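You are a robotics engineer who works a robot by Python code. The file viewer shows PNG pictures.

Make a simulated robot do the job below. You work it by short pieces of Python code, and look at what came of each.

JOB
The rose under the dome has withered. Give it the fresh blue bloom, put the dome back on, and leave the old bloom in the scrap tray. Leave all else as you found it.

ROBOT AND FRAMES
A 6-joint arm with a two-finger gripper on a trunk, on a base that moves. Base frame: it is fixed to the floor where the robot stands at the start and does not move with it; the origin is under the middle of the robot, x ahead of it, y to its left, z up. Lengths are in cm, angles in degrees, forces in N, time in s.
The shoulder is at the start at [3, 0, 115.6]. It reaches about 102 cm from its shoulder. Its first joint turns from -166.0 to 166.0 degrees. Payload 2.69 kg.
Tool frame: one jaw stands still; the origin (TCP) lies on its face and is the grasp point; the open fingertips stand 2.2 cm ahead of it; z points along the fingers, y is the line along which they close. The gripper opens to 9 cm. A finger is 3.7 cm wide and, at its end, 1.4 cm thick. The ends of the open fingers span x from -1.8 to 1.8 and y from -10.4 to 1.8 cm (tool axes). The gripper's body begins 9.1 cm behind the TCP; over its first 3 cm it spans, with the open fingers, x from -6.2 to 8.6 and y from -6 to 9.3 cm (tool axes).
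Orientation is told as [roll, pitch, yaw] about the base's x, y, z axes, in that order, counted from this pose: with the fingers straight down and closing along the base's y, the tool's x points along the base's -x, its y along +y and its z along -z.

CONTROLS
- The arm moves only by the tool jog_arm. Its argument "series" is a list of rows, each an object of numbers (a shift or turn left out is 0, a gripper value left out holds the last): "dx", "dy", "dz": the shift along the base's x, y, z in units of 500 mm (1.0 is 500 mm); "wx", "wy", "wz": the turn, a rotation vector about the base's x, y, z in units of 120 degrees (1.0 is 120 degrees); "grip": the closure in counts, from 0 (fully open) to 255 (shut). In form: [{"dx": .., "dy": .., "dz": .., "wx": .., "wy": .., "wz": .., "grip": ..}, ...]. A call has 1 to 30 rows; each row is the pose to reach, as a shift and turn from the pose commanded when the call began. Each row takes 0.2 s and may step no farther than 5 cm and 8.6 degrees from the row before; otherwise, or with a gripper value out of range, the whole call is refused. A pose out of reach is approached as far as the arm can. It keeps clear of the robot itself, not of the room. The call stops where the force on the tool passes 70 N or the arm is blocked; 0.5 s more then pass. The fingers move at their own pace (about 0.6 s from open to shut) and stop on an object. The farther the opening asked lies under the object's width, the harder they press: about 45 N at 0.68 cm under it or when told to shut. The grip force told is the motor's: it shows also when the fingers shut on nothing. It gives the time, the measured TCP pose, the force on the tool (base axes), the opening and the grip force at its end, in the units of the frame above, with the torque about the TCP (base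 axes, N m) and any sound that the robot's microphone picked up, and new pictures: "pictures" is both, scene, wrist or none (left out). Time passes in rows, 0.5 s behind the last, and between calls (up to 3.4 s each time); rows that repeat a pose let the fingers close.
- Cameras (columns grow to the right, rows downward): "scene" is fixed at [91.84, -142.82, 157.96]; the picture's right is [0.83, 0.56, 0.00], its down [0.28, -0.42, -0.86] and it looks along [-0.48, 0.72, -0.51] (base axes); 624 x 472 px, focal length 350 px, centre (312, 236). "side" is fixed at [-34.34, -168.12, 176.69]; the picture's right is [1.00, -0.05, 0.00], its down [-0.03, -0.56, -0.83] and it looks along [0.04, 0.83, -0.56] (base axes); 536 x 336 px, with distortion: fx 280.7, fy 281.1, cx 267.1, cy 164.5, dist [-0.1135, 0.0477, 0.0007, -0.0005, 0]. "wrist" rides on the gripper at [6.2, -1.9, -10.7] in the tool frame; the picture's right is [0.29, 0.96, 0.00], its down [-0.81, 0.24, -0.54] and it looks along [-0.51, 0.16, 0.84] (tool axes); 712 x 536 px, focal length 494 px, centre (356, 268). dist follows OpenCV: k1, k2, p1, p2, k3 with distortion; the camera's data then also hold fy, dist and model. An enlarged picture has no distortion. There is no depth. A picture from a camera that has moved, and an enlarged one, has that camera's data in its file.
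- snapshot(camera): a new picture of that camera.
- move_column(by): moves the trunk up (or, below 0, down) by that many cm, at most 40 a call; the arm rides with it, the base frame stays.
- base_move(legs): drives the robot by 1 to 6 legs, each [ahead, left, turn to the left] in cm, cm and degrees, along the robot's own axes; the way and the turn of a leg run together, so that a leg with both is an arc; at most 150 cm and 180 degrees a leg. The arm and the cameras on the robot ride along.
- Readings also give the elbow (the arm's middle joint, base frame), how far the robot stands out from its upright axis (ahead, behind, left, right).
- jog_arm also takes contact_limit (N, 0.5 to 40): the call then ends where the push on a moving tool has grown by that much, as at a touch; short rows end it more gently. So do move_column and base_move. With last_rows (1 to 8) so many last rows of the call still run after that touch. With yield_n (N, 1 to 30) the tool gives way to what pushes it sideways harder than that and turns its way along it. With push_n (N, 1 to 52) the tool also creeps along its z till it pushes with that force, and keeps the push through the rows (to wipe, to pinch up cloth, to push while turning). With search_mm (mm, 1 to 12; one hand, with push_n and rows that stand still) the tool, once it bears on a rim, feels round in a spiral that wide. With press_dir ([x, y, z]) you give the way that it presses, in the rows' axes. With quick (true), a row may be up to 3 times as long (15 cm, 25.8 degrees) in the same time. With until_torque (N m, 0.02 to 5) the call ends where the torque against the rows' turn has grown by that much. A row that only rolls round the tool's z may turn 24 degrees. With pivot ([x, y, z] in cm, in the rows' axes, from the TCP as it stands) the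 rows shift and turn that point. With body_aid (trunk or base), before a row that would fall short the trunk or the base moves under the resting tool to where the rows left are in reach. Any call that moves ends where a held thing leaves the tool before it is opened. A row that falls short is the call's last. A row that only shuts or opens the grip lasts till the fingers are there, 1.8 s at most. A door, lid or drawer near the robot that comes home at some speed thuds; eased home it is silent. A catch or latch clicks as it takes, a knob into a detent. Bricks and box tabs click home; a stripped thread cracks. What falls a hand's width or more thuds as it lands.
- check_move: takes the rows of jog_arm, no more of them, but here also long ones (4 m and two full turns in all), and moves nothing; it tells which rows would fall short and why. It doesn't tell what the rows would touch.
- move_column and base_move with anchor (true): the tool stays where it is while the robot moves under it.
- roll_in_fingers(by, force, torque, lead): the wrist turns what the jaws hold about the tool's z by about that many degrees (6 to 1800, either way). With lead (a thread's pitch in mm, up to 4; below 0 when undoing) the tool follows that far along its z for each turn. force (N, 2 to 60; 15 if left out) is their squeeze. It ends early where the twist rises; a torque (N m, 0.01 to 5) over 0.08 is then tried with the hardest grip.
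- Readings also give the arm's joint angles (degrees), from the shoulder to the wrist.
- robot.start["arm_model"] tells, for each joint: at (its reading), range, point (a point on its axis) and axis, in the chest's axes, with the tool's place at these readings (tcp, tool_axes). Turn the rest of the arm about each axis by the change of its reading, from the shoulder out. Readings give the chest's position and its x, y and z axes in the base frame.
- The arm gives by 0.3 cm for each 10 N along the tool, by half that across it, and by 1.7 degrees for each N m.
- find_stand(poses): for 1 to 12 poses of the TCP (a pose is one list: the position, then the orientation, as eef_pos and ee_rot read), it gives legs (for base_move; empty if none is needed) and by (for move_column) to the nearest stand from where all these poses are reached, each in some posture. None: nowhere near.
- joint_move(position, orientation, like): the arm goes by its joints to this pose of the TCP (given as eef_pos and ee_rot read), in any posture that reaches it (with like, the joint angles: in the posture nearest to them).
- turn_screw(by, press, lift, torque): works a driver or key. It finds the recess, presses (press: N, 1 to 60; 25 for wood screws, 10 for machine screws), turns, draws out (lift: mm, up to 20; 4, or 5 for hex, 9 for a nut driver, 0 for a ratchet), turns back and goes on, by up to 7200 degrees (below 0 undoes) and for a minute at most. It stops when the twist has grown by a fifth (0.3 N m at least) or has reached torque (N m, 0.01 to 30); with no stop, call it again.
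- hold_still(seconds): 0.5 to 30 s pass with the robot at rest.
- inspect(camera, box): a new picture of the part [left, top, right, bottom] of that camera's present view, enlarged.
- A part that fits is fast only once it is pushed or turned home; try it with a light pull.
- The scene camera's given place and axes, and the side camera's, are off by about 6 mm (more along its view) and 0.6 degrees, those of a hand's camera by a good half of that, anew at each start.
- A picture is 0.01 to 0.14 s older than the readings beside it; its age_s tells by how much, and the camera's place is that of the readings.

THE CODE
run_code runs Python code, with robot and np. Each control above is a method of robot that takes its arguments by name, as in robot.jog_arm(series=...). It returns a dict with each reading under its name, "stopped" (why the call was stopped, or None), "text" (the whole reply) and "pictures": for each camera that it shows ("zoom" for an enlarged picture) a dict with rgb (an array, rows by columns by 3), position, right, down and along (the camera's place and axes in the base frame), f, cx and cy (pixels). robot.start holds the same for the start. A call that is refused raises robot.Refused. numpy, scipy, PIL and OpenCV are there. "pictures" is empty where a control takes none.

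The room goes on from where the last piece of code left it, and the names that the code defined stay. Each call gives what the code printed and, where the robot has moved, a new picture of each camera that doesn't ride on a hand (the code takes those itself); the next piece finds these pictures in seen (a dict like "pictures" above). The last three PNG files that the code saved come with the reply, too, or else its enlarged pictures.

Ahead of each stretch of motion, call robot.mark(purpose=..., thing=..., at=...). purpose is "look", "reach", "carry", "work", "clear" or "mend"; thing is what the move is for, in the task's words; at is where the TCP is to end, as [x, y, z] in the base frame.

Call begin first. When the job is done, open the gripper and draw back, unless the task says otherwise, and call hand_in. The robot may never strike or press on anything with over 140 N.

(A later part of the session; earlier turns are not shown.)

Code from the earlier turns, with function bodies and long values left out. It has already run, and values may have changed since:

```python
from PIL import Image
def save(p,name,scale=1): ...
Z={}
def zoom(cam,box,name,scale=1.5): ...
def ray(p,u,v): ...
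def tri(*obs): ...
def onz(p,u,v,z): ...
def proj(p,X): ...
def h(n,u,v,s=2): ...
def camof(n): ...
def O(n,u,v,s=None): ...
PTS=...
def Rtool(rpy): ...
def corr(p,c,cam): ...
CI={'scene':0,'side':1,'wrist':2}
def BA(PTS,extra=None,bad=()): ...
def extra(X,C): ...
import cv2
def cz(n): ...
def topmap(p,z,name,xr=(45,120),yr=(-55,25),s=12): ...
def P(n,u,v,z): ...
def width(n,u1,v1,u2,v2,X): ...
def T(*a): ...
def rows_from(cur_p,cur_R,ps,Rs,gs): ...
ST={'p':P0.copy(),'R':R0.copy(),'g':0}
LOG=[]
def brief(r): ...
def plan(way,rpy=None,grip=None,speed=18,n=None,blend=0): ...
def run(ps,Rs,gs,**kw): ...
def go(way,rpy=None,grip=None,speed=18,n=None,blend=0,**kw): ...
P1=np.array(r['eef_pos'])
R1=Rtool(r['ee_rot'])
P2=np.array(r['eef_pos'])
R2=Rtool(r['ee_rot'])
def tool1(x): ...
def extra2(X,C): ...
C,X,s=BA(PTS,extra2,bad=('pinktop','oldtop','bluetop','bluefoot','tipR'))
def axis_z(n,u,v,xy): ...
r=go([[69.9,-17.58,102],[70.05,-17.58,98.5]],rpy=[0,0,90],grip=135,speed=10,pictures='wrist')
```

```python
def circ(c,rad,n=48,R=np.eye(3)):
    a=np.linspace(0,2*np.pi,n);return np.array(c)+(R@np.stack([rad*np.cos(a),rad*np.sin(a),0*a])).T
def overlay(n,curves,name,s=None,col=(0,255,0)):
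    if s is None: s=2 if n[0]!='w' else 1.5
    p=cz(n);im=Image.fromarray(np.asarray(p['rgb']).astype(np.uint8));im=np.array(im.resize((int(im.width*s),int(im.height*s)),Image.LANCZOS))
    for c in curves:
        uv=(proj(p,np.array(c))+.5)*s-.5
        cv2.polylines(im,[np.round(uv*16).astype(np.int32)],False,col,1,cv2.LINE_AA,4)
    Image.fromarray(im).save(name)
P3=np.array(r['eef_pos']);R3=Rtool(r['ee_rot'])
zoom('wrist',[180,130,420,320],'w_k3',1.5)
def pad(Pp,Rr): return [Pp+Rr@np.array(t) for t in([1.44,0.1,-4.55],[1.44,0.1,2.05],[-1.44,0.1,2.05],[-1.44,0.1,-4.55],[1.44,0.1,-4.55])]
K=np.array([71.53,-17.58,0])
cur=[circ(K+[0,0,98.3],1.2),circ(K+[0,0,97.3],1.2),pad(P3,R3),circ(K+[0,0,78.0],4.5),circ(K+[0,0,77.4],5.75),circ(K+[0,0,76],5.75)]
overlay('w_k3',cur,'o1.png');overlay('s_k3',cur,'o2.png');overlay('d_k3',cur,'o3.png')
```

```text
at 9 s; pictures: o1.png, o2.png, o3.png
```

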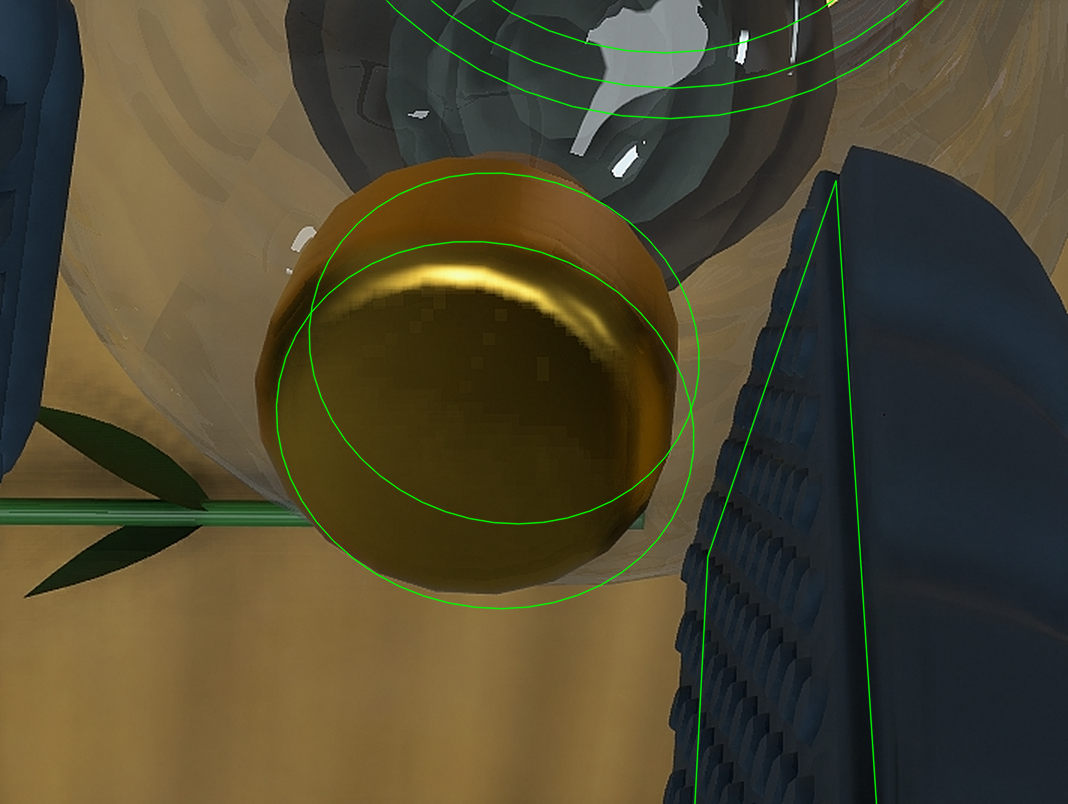

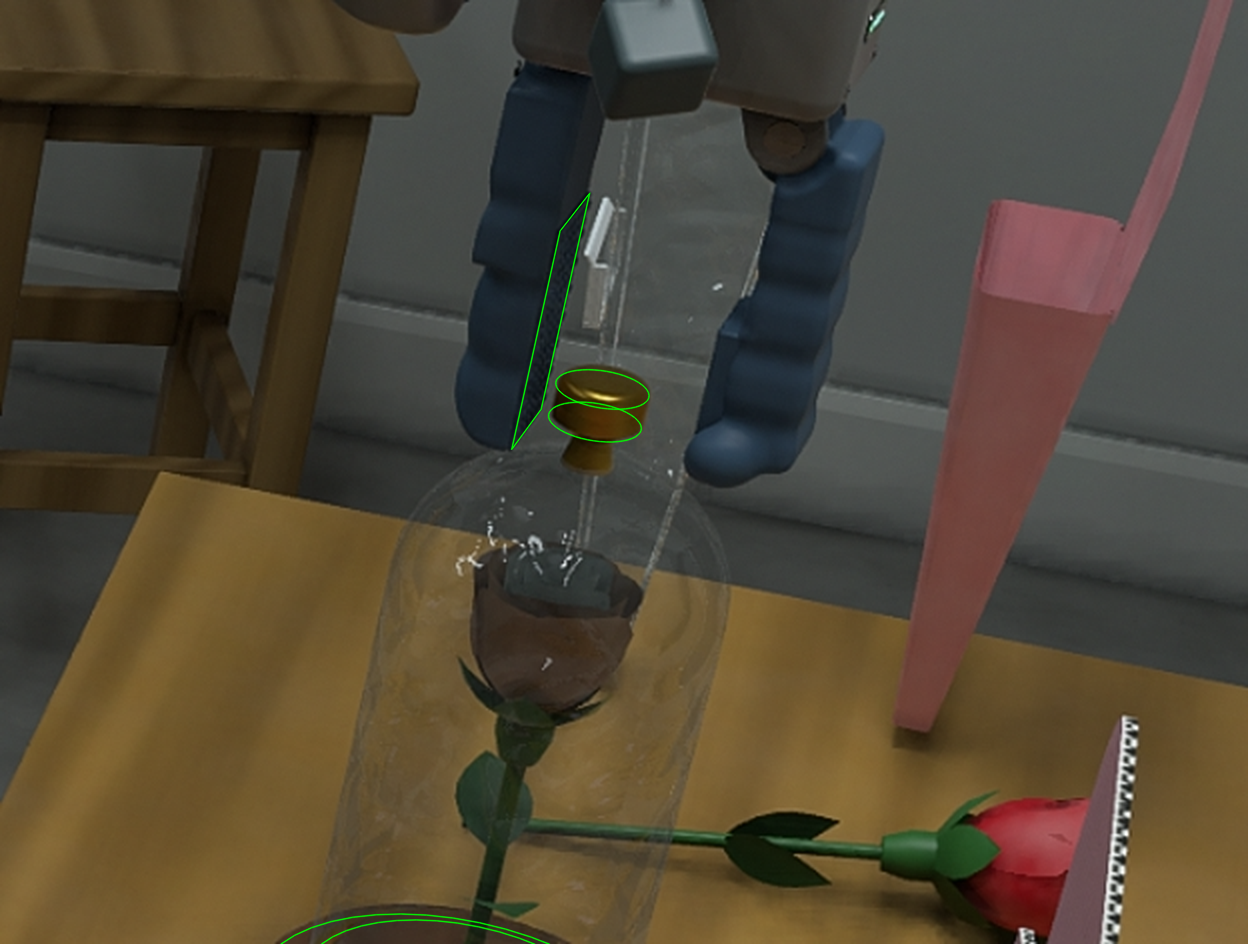

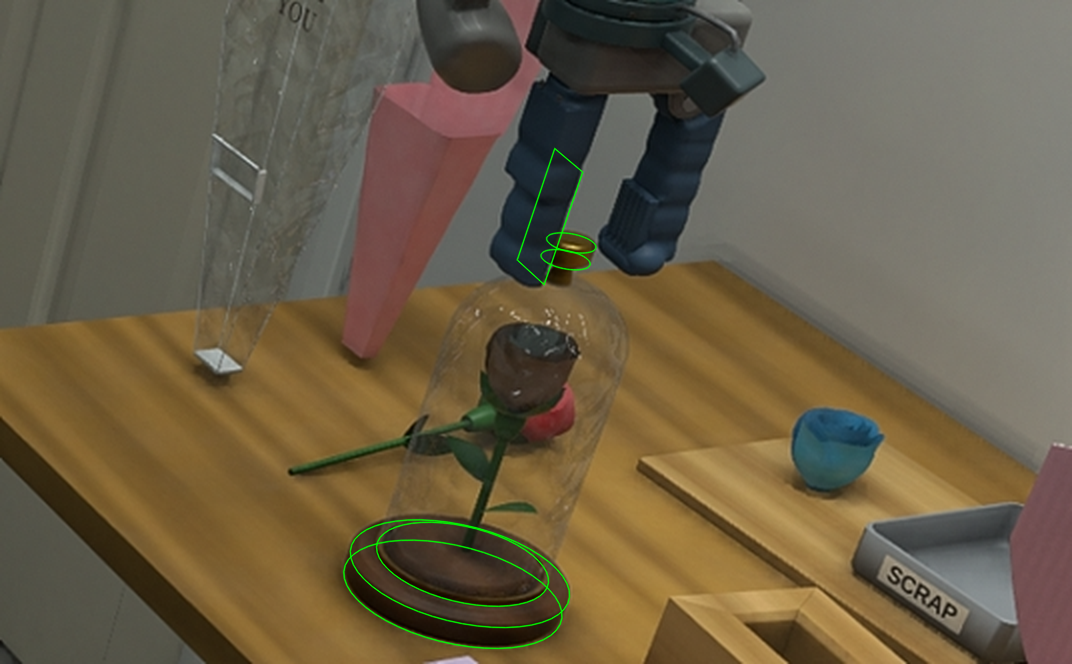

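```python
robot.mark(purpose='reach',thing='dome',at=[70.42,-17.62,98.42])
tgt=ST['p']+[0.48,-0.04,-0.2]
ps=[ST['p']+(tgt-ST['p'])*f for f in(.4,.8,1,1,1,1,1)]
r=run(ps,[ST['R']]*7,[150,165,178,190,200,200,200],pictures='wrist')
Z['w4']=r['pictures']['wrist'];save(Z['w4'],'w4.png',1.5)
zoom('scene',[415,190,495,275],'s_k4',2)
```

```text
{'stopped': None, 'time_s': 10.6, 'eef_pos': [70.44, -17.53, 98.5], 'ee_rot': [0.4, 0.1, 89.8], 'ft_force': [-1.0, -1.1, -0.5], 'torque': [-0.04, 0.11, -0.03], 'opening': 2.26, 'grasp_force': 22.9}
mean force: [-0.27, 0.07, 0.1]
joint angles: [3.9, 24.2, 0.0, 121.3, -0.2, 34.7, -93.6]
joints allow a turn about the tool's z of: [260.0, -70.0]
robot x, y, heading: [22.56, -14.68, -0.2]
at 11 s; pictures: scene, side, w4.png, s_k4.png
```

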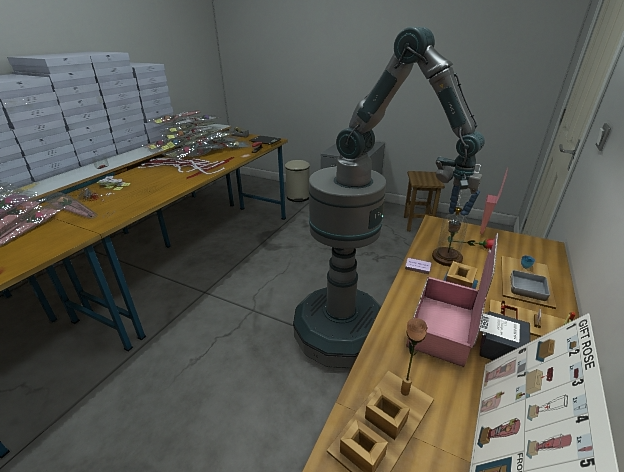

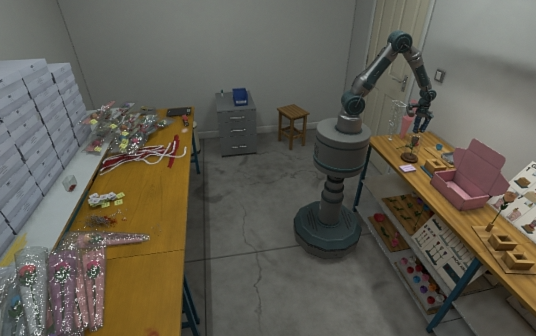

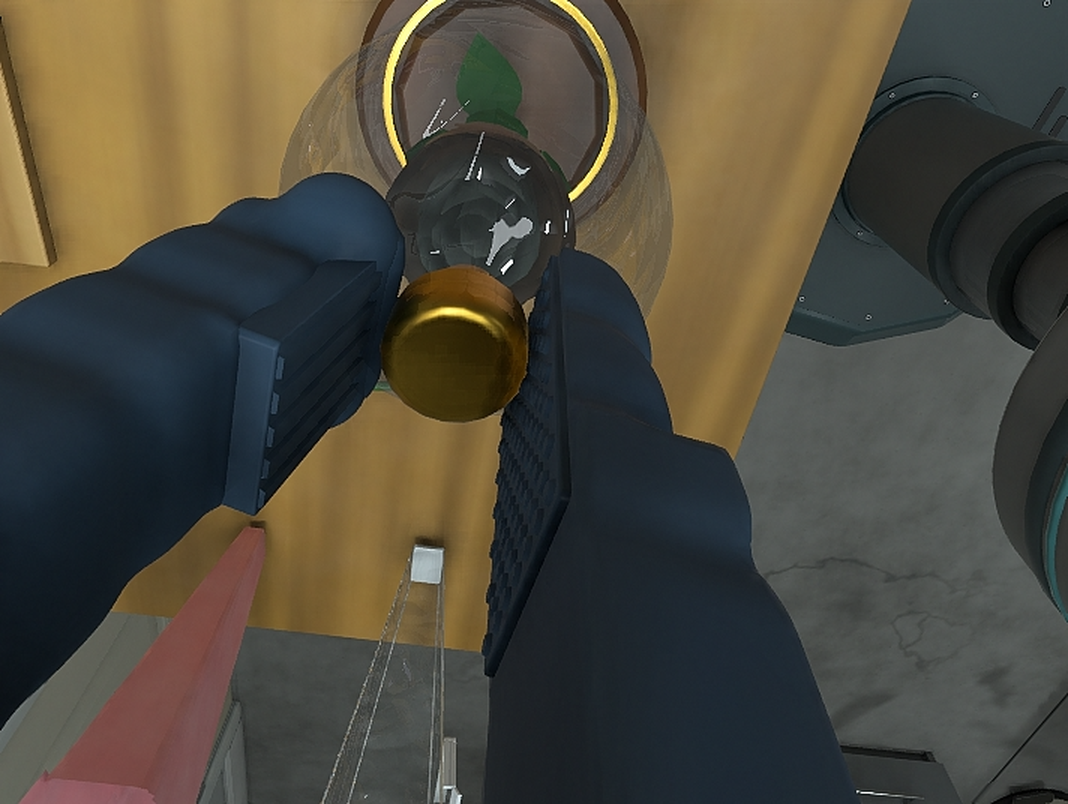

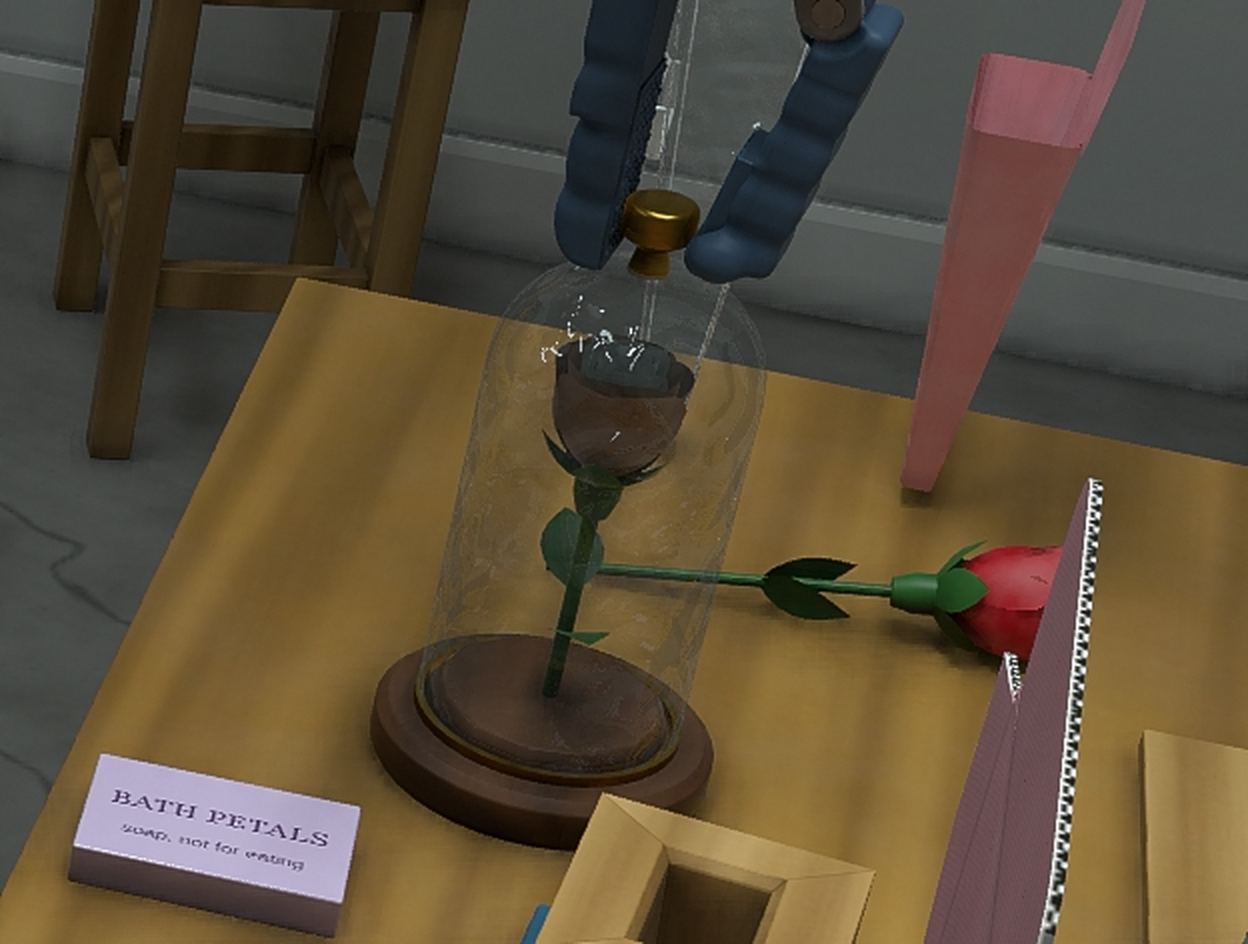

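```python
PICK=ST['p'].copy();PICKm=np.array(r['eef_pos'])
robot.mark(purpose='carry',thing='dome',at=[70.44,-17.6,102])
r=go([PICK+[0,0,3.5]],n=5,pictures='wrist')
Z['w5']=r['pictures']['wrist'];save(Z['w5'],'w5.png',1.5)
zoom('scene',[415,185,495,270],'s_k5',2)
zoom('side',[385,110,445,165],'d_k5',2)
```

```text
{'stopped': None, 'time_s': 12.0, 'eef_pos': [70.32, -17.59, 101.86], 'ee_rot': [0.3, 0.1, 89.8], 'ft_force': [0.2, -0.9, -0.5], 'torque': [-0.01, 0.0, 0.0], 'opening': 2.26, 'grasp_force': 23.1}
joint angles: [3.9, 20.4, 0.0, 120.3, -0.1, 39.3, -93.7]
joints allow a turn about the tool's z of: [260.0, -70.0]
robot x, y, heading: [22.56, -14.68, -0.2]
at 12 s; pictures: scene, side, w5.png, s_k5.png, d_k5.png
```

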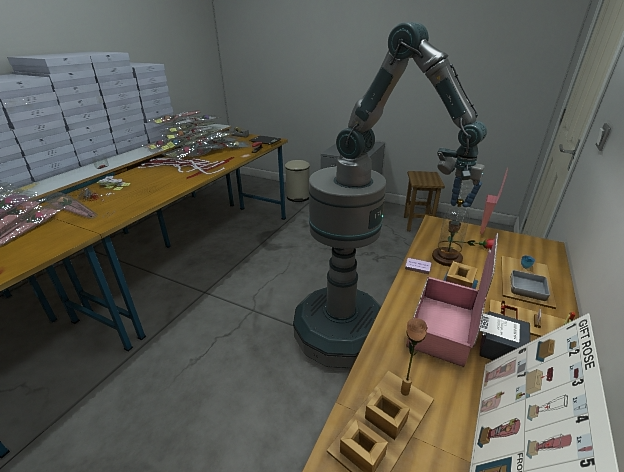

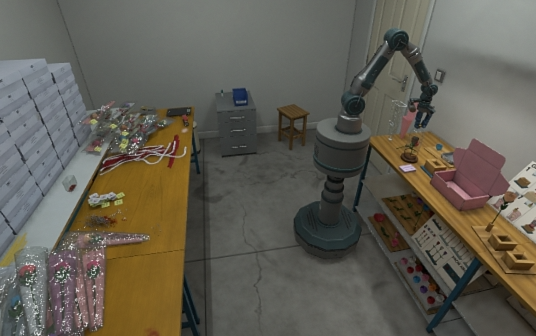

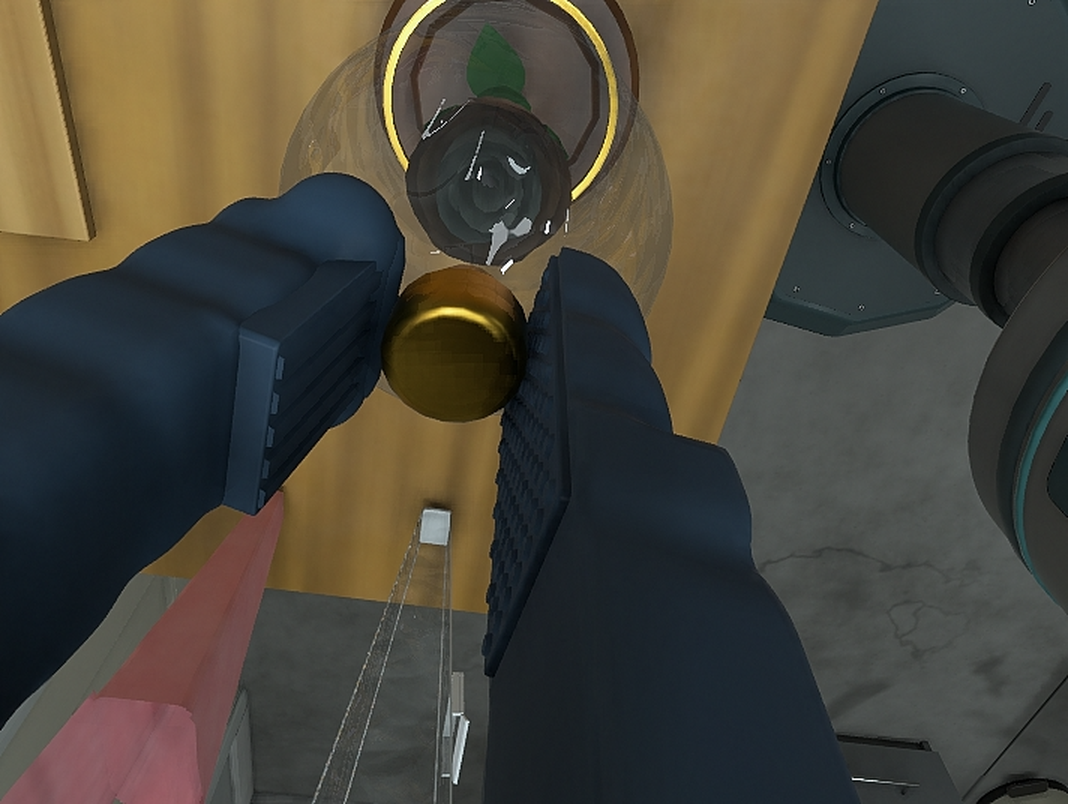

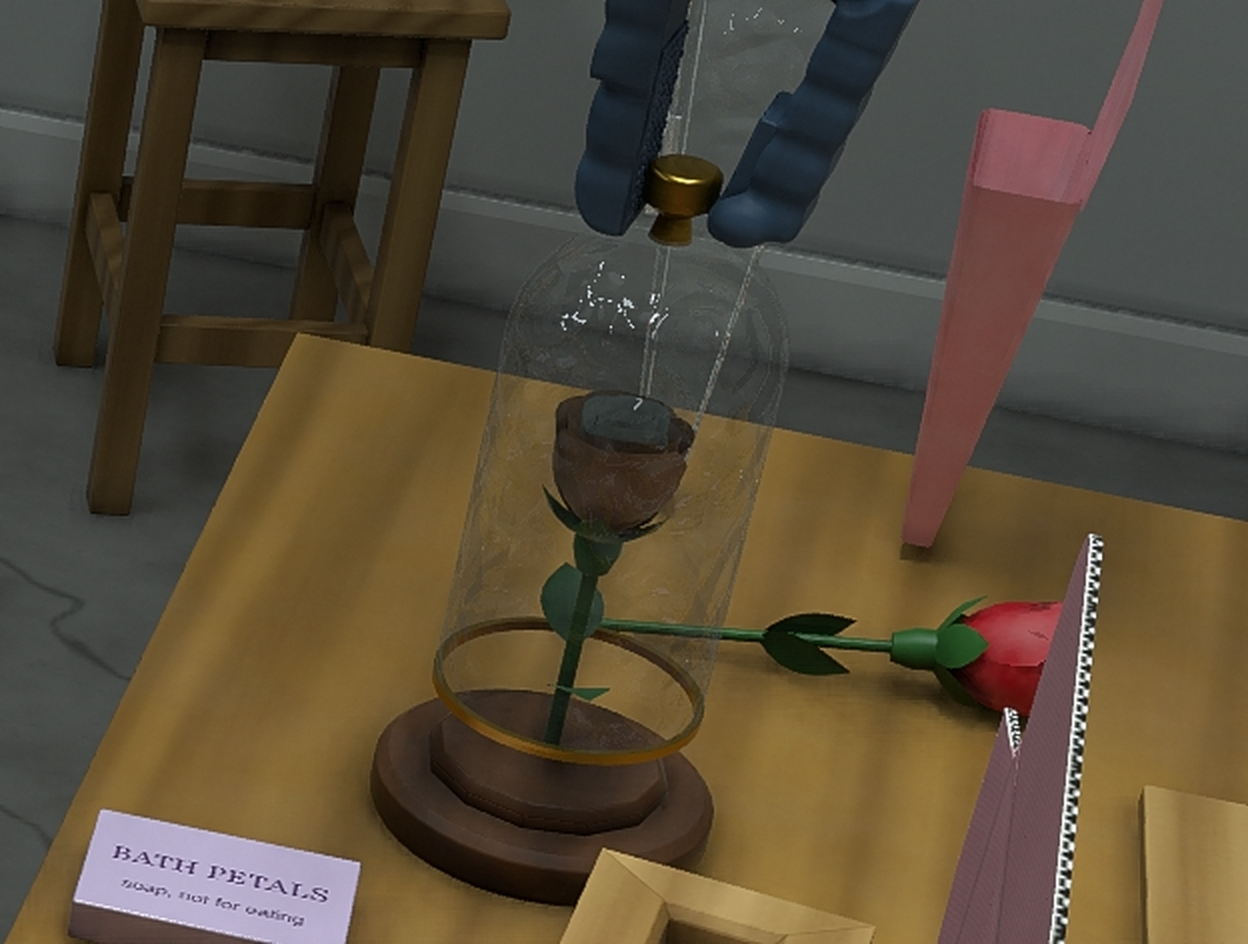

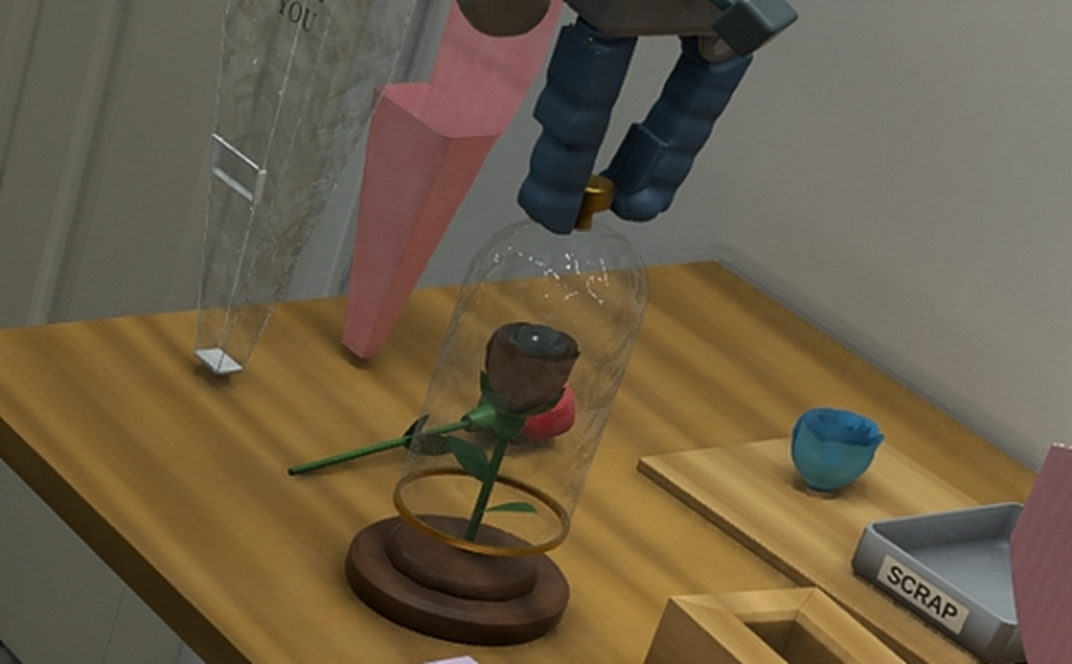

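```python
PARK=np.array([61.05,-9.0,96.5])
robot.mark(purpose='carry',thing='dome',at=PARK.tolist())
r=go([[PICK[0],PICK[1],117.5],[PARK[0],PARK[1],117.5],[PARK[0],PARK[1],97.9]],n=26,blend=2.8,pictures='wrist')
Z['w6']=r['pictures']['wrist'];save(Z['w6'],'w6.png',1.5)
zoom('scene',[405,185,495,275],'s_k6',2)
zoom('side',[372,110,442,170],'d_k6',2)
```

```text
{'stopped': None, 'time_s': 18.3, 'eef_pos': [61.09, -9.02, 97.95], 'ee_rot': [0.3, 0.1, 89.8], 'ft_force': [0.1, 0.1, -1.4], 'torque': [0.01, 0.03, -0.03], 'opening': 2.26, 'grasp_force': 23.4}
joint angles: [-8.9, 16.4, 0.0, 136.6, -0.2, 27.1, -80.8]
joints allow a turn about the tool's z of: [250.0, -90.0]
robot x, y, heading: [22.56, -14.68, -0.2]
at 18 s; pictures: scene, side, w6.png, s_k6.png, d_k6.png
```

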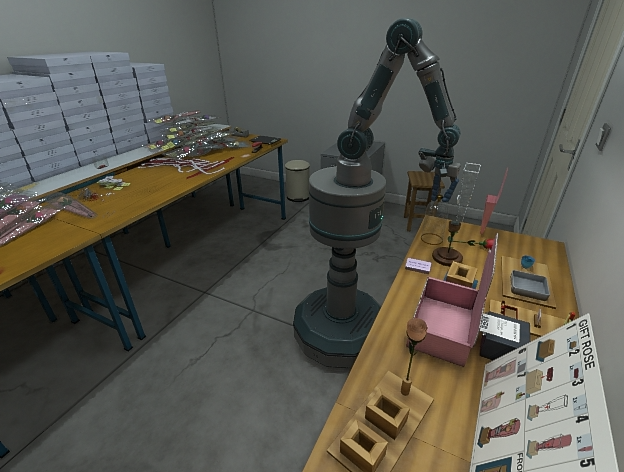

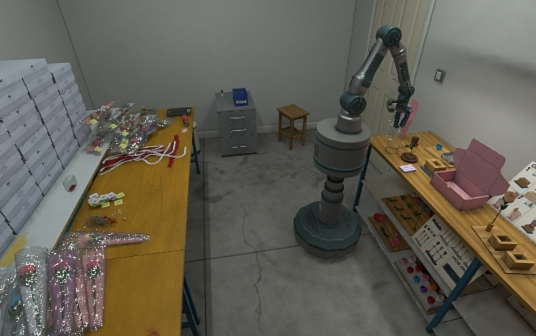

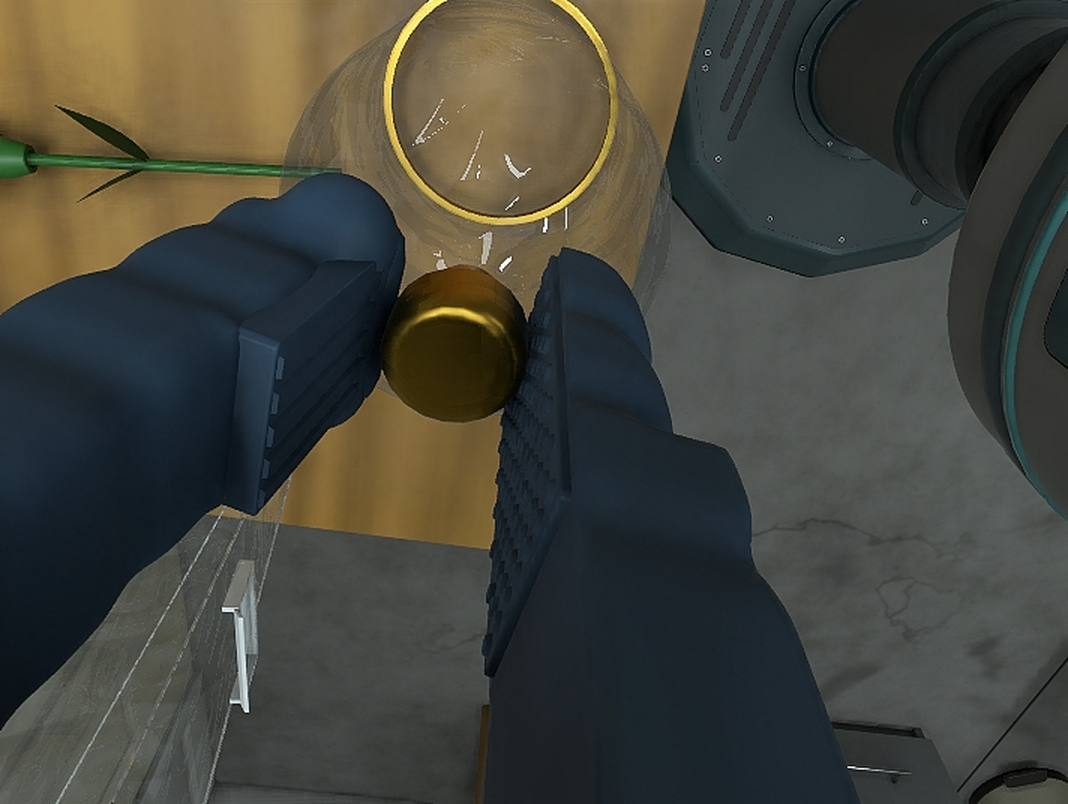

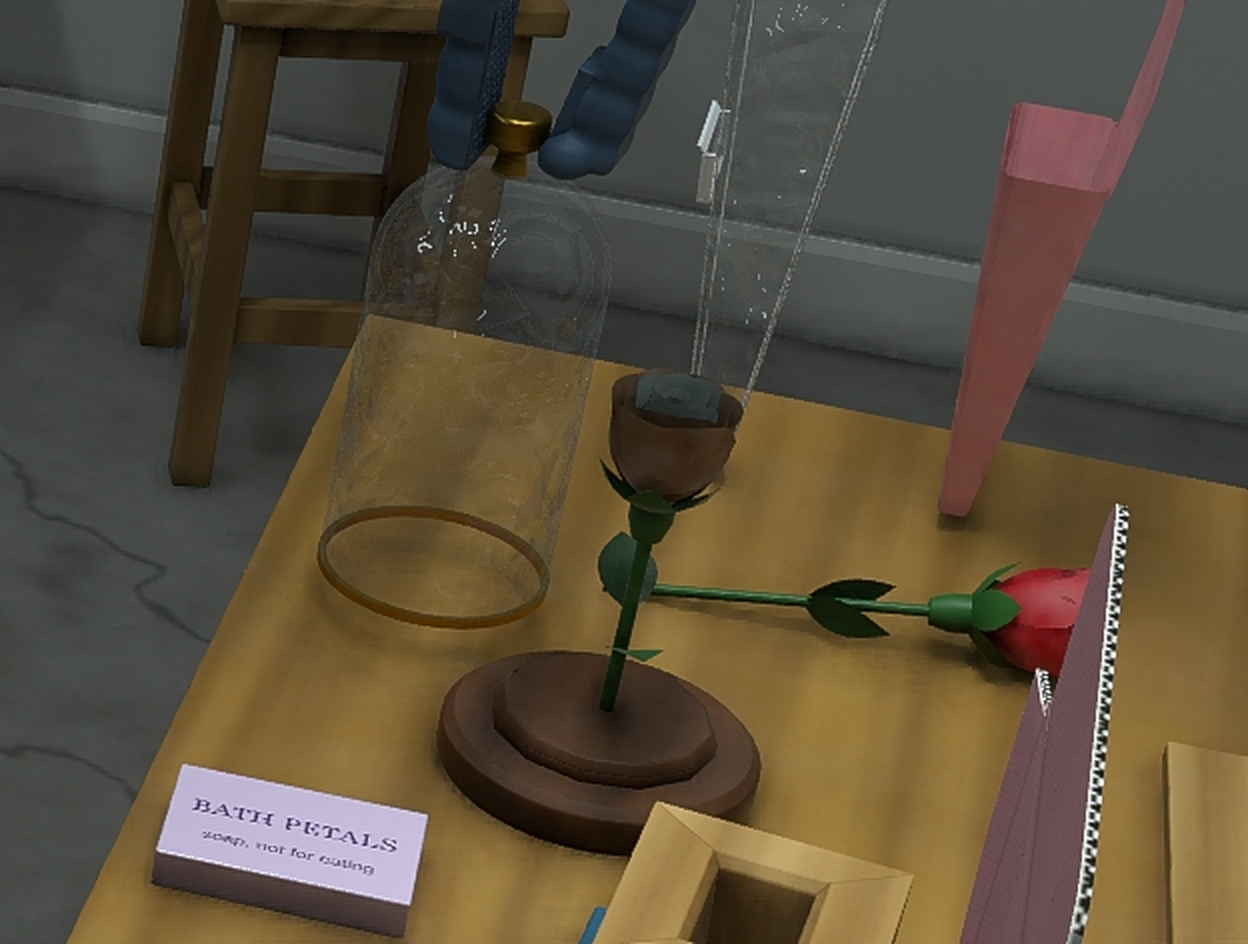

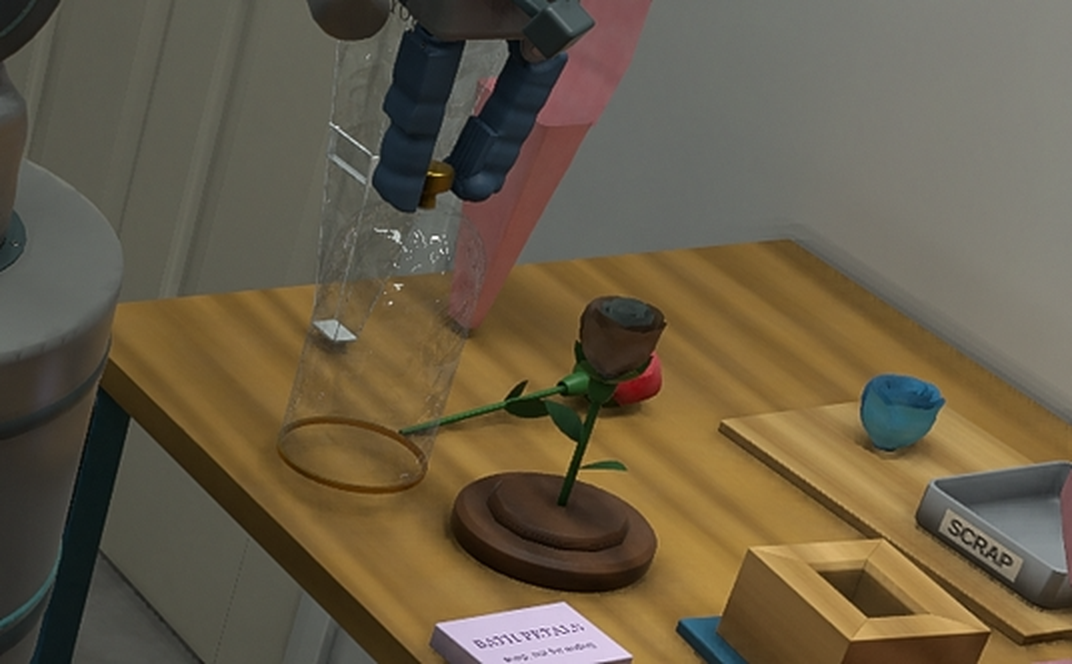

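```python
robot.mark(purpose='carry',thing='dome',at=[61.05,-9.0,96.6])
p=ST['p'].copy()
ps=[p+[0,0,-d] for d in (0.4,0.75,1.0,1.2,1.4,1.6,1.8,2.0,2.2)]
r=run(ps,[ST['R']]*len(ps),[None]*len(ps),contact_limit=3,pictures='wrist')
zoom('scene',[405,185,495,275],'s_k7',2)
zoom('scene',[440,212,470,242],'s_old',1.5)
zoom('side',[402,134,426,152],'d_old',1.5)
```

```text
{'stopped': "stopped in row 8: the force on the tool changed by as much as was asked; the commanded pose now lies on the row's line, as far along as the tool got", 'time_s': 20.3, 'eef_pos': [61.12, -9.06, 96.45], 'ee_rot': [0.1, 0.2, 89.9], 'ft_force': [0.9, 0.2, -0.1], 'torque': [0.02, -0.01, 0.01], 'opening': 2.26, 'grasp_force': 23.2}
joint angles: [-8.8, 18.5, 0.0, 137.1, -0.2, 24.4, -80.9]
joints allow a turn about the tool's z of: [250.0, -90.0]
robot x, y, heading: [22.56, -14.68, -0.2]
stopped in row 8: the force on the tool changed by as much as was asked; the commanded pose now lies on the row's line, as far along as the tool got
at 20 s; pictures: scene, side, s_k7.png, s_old.png, d_old.png
```

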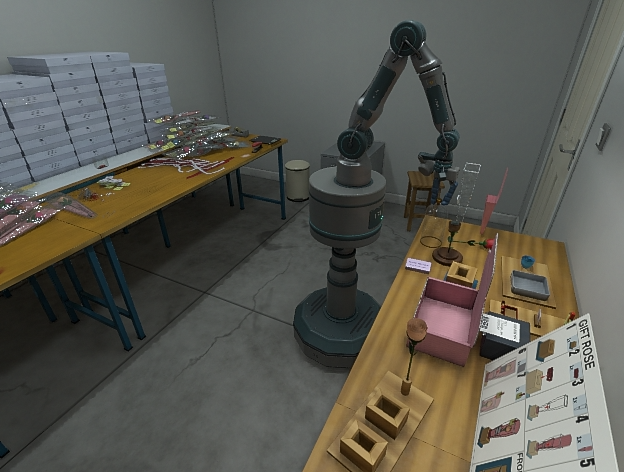

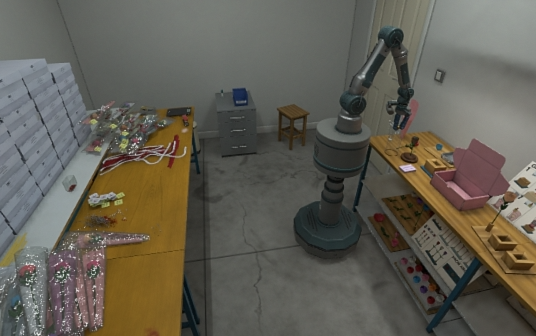

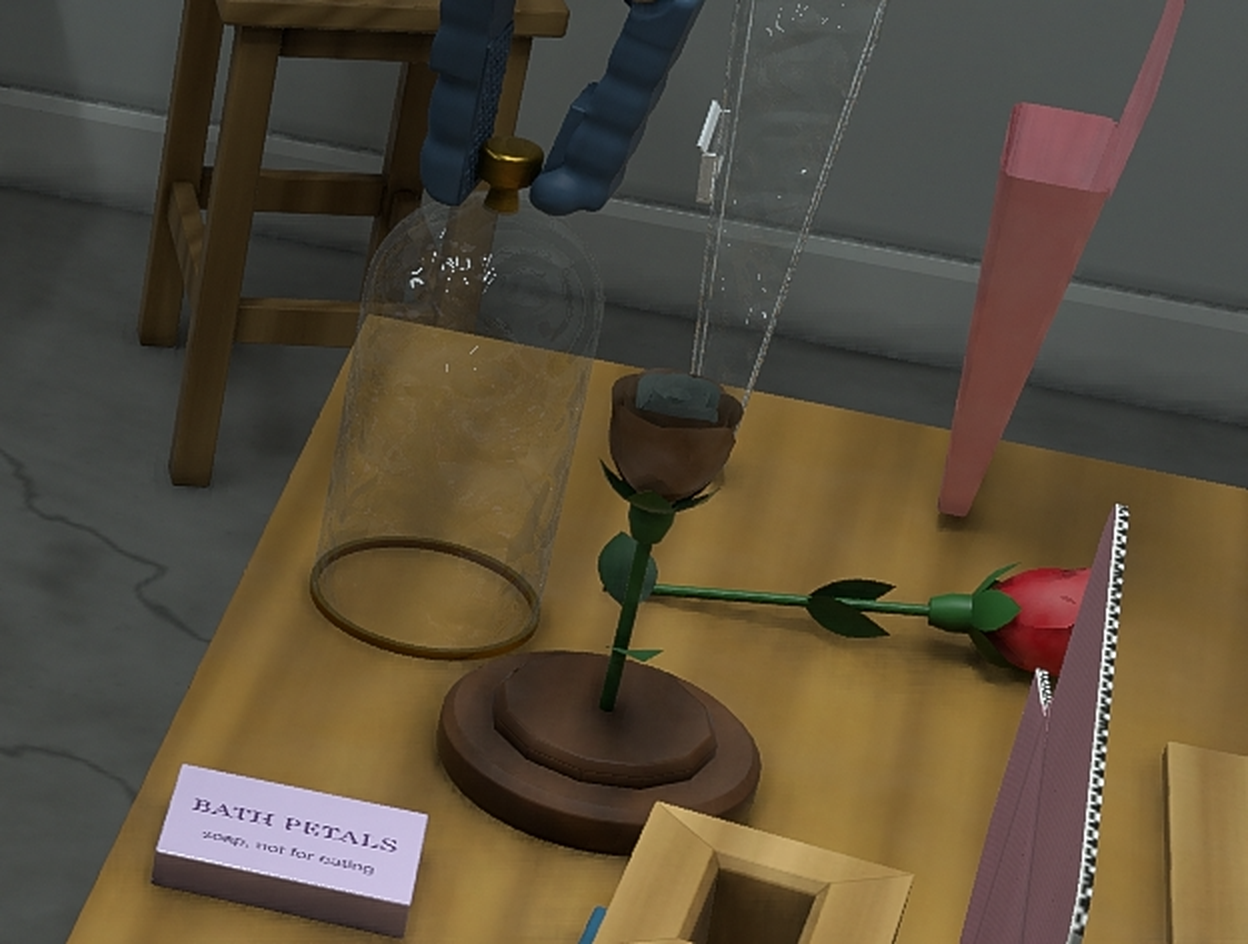

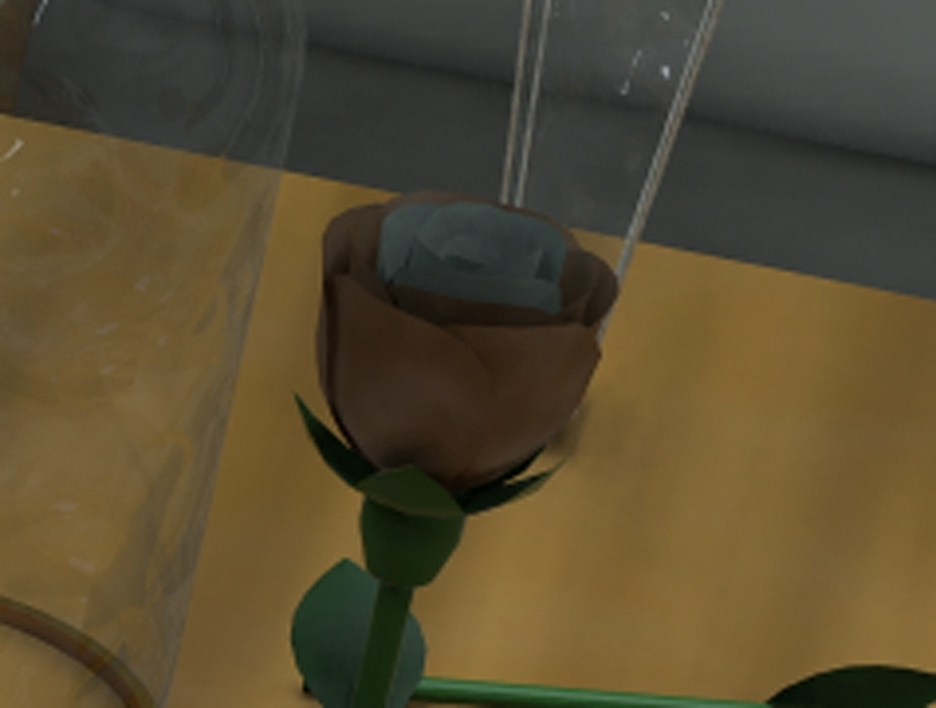

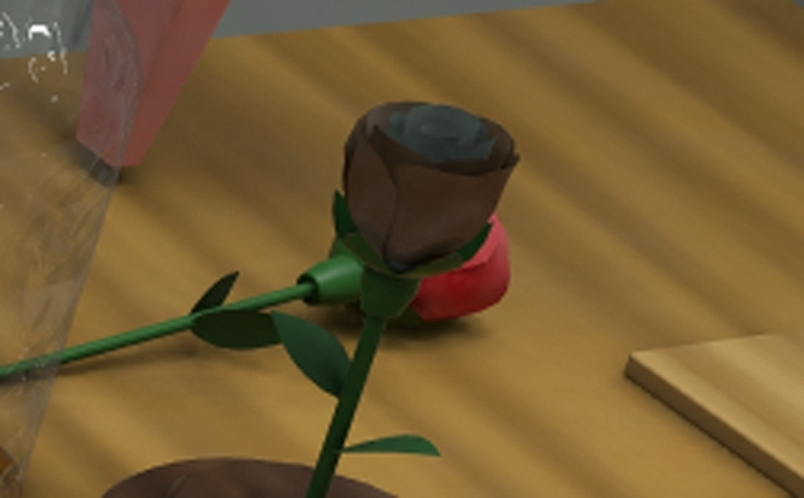

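```python
PARKm=np.array(r['eef_pos'])
ST['p']=np.array([61.05,-9.0,96.42]);ST['R']=Rtool([0,0,90]);PARK=ST['p'].copy()
def run(ps,Rs,gs,**kw):
    r=robot.jog_arm(series=rows_from(ST['p'],ST['R'],ps,Rs,gs),**kw)
    if r['stopped'] is None:
        ST['p']=np.array(ps[-1]);ST['R']=Rs[-1]
    else:
        pts=np.array([ST['p']]+list(ps));m=np.array(r['eef_pos']);best=None
        for a,b in zip(pts[:-1],pts[1:]):
            L=np.linalg.norm(b-a)
            t=0 if L<1e-9 else np.clip((m-a)@(b-a)/L**2,0,1);q=a+t*(b-a)
            if best is None or np.linalg.norm(q-m)<np.linalg.norm(best-m): best=q
        ST['p']=best
    if gs[-1] is not None: ST['g']=gs[-1]
    LOG.append(r);brief(r);return r
robot.mark(purpose='clear',thing='dome',at=[60.7,-9,99.8])
p=ST['p'].copy()
ps=[p,p,p+[-0.15,0,0],p+[-0.35,0,0.4],p+[-0.4,0,1.7],p+[-0.35,0,3.3]]
r=run(ps,[ST['R']]*6,[180,155,140,130,120,110])
robot.mark(purpose='reach',thing='old bloom',at=[68.8,-17.6,95.6])
r=go([[62,-10.5,100.8],[68.3,-17.2,100],[68.8,-17.6,95.6]],grip=80,speed=14,blend=1.5,pictures='wrist')
Z['w8']=r['pictures']['wrist'];save(Z['w8'],'w8.png',1.5)
P8=np.array(r['eef_pos']);R8=Rtool(r['ee_rot'])
zoom('wrist',[200,70,440,250],'w_o8',1.5)
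zoom('scene',[415,190,495,270],'s_k8',2)
```

```text
{'stopped': None, 'time_s': 22.1, 'eef_pos': [60.68, -9.14, 99.65], 'ee_rot': [-0.2, -0.1, 90.0], 'ft_force': [-0.1, -0.8, -0.4], 'torque': [0.0, -0.01, 0.02], 'opening': 5.12, 'grasp_force': 0.0}
joint angles: [-8.7, 13.4, 0.0, 137.0, 0.2, 29.4, -81.4]
joints allow a turn about the tool's z of: [250.0, -90.0]
robot x, y, heading: [22.56, -14.68, -0.2]
{'stopped': None, 'time_s': 24.2, 'eef_pos': [68.77, -17.82, 95.6], 'ee_rot': [-0.1, -0.1, 90.0], 'ft_force': [0.0, -0.3, 0.3], 'torque': [0.01, -0.02, -0.01], 'opening': 6.13, 'grasp_force': 0.0}
joint angles: [4.4, 25.9, 0.0, 125.2, 0.3, 28.7, -94.5]
joints allow a turn about the tool's z of: [260.0, -70.0]
robot x, y, heading: [22.56, -14.68, -0.2]
at 24 s; pictures: scene, side, w8.png, w_o8.png, s_k8.png
```

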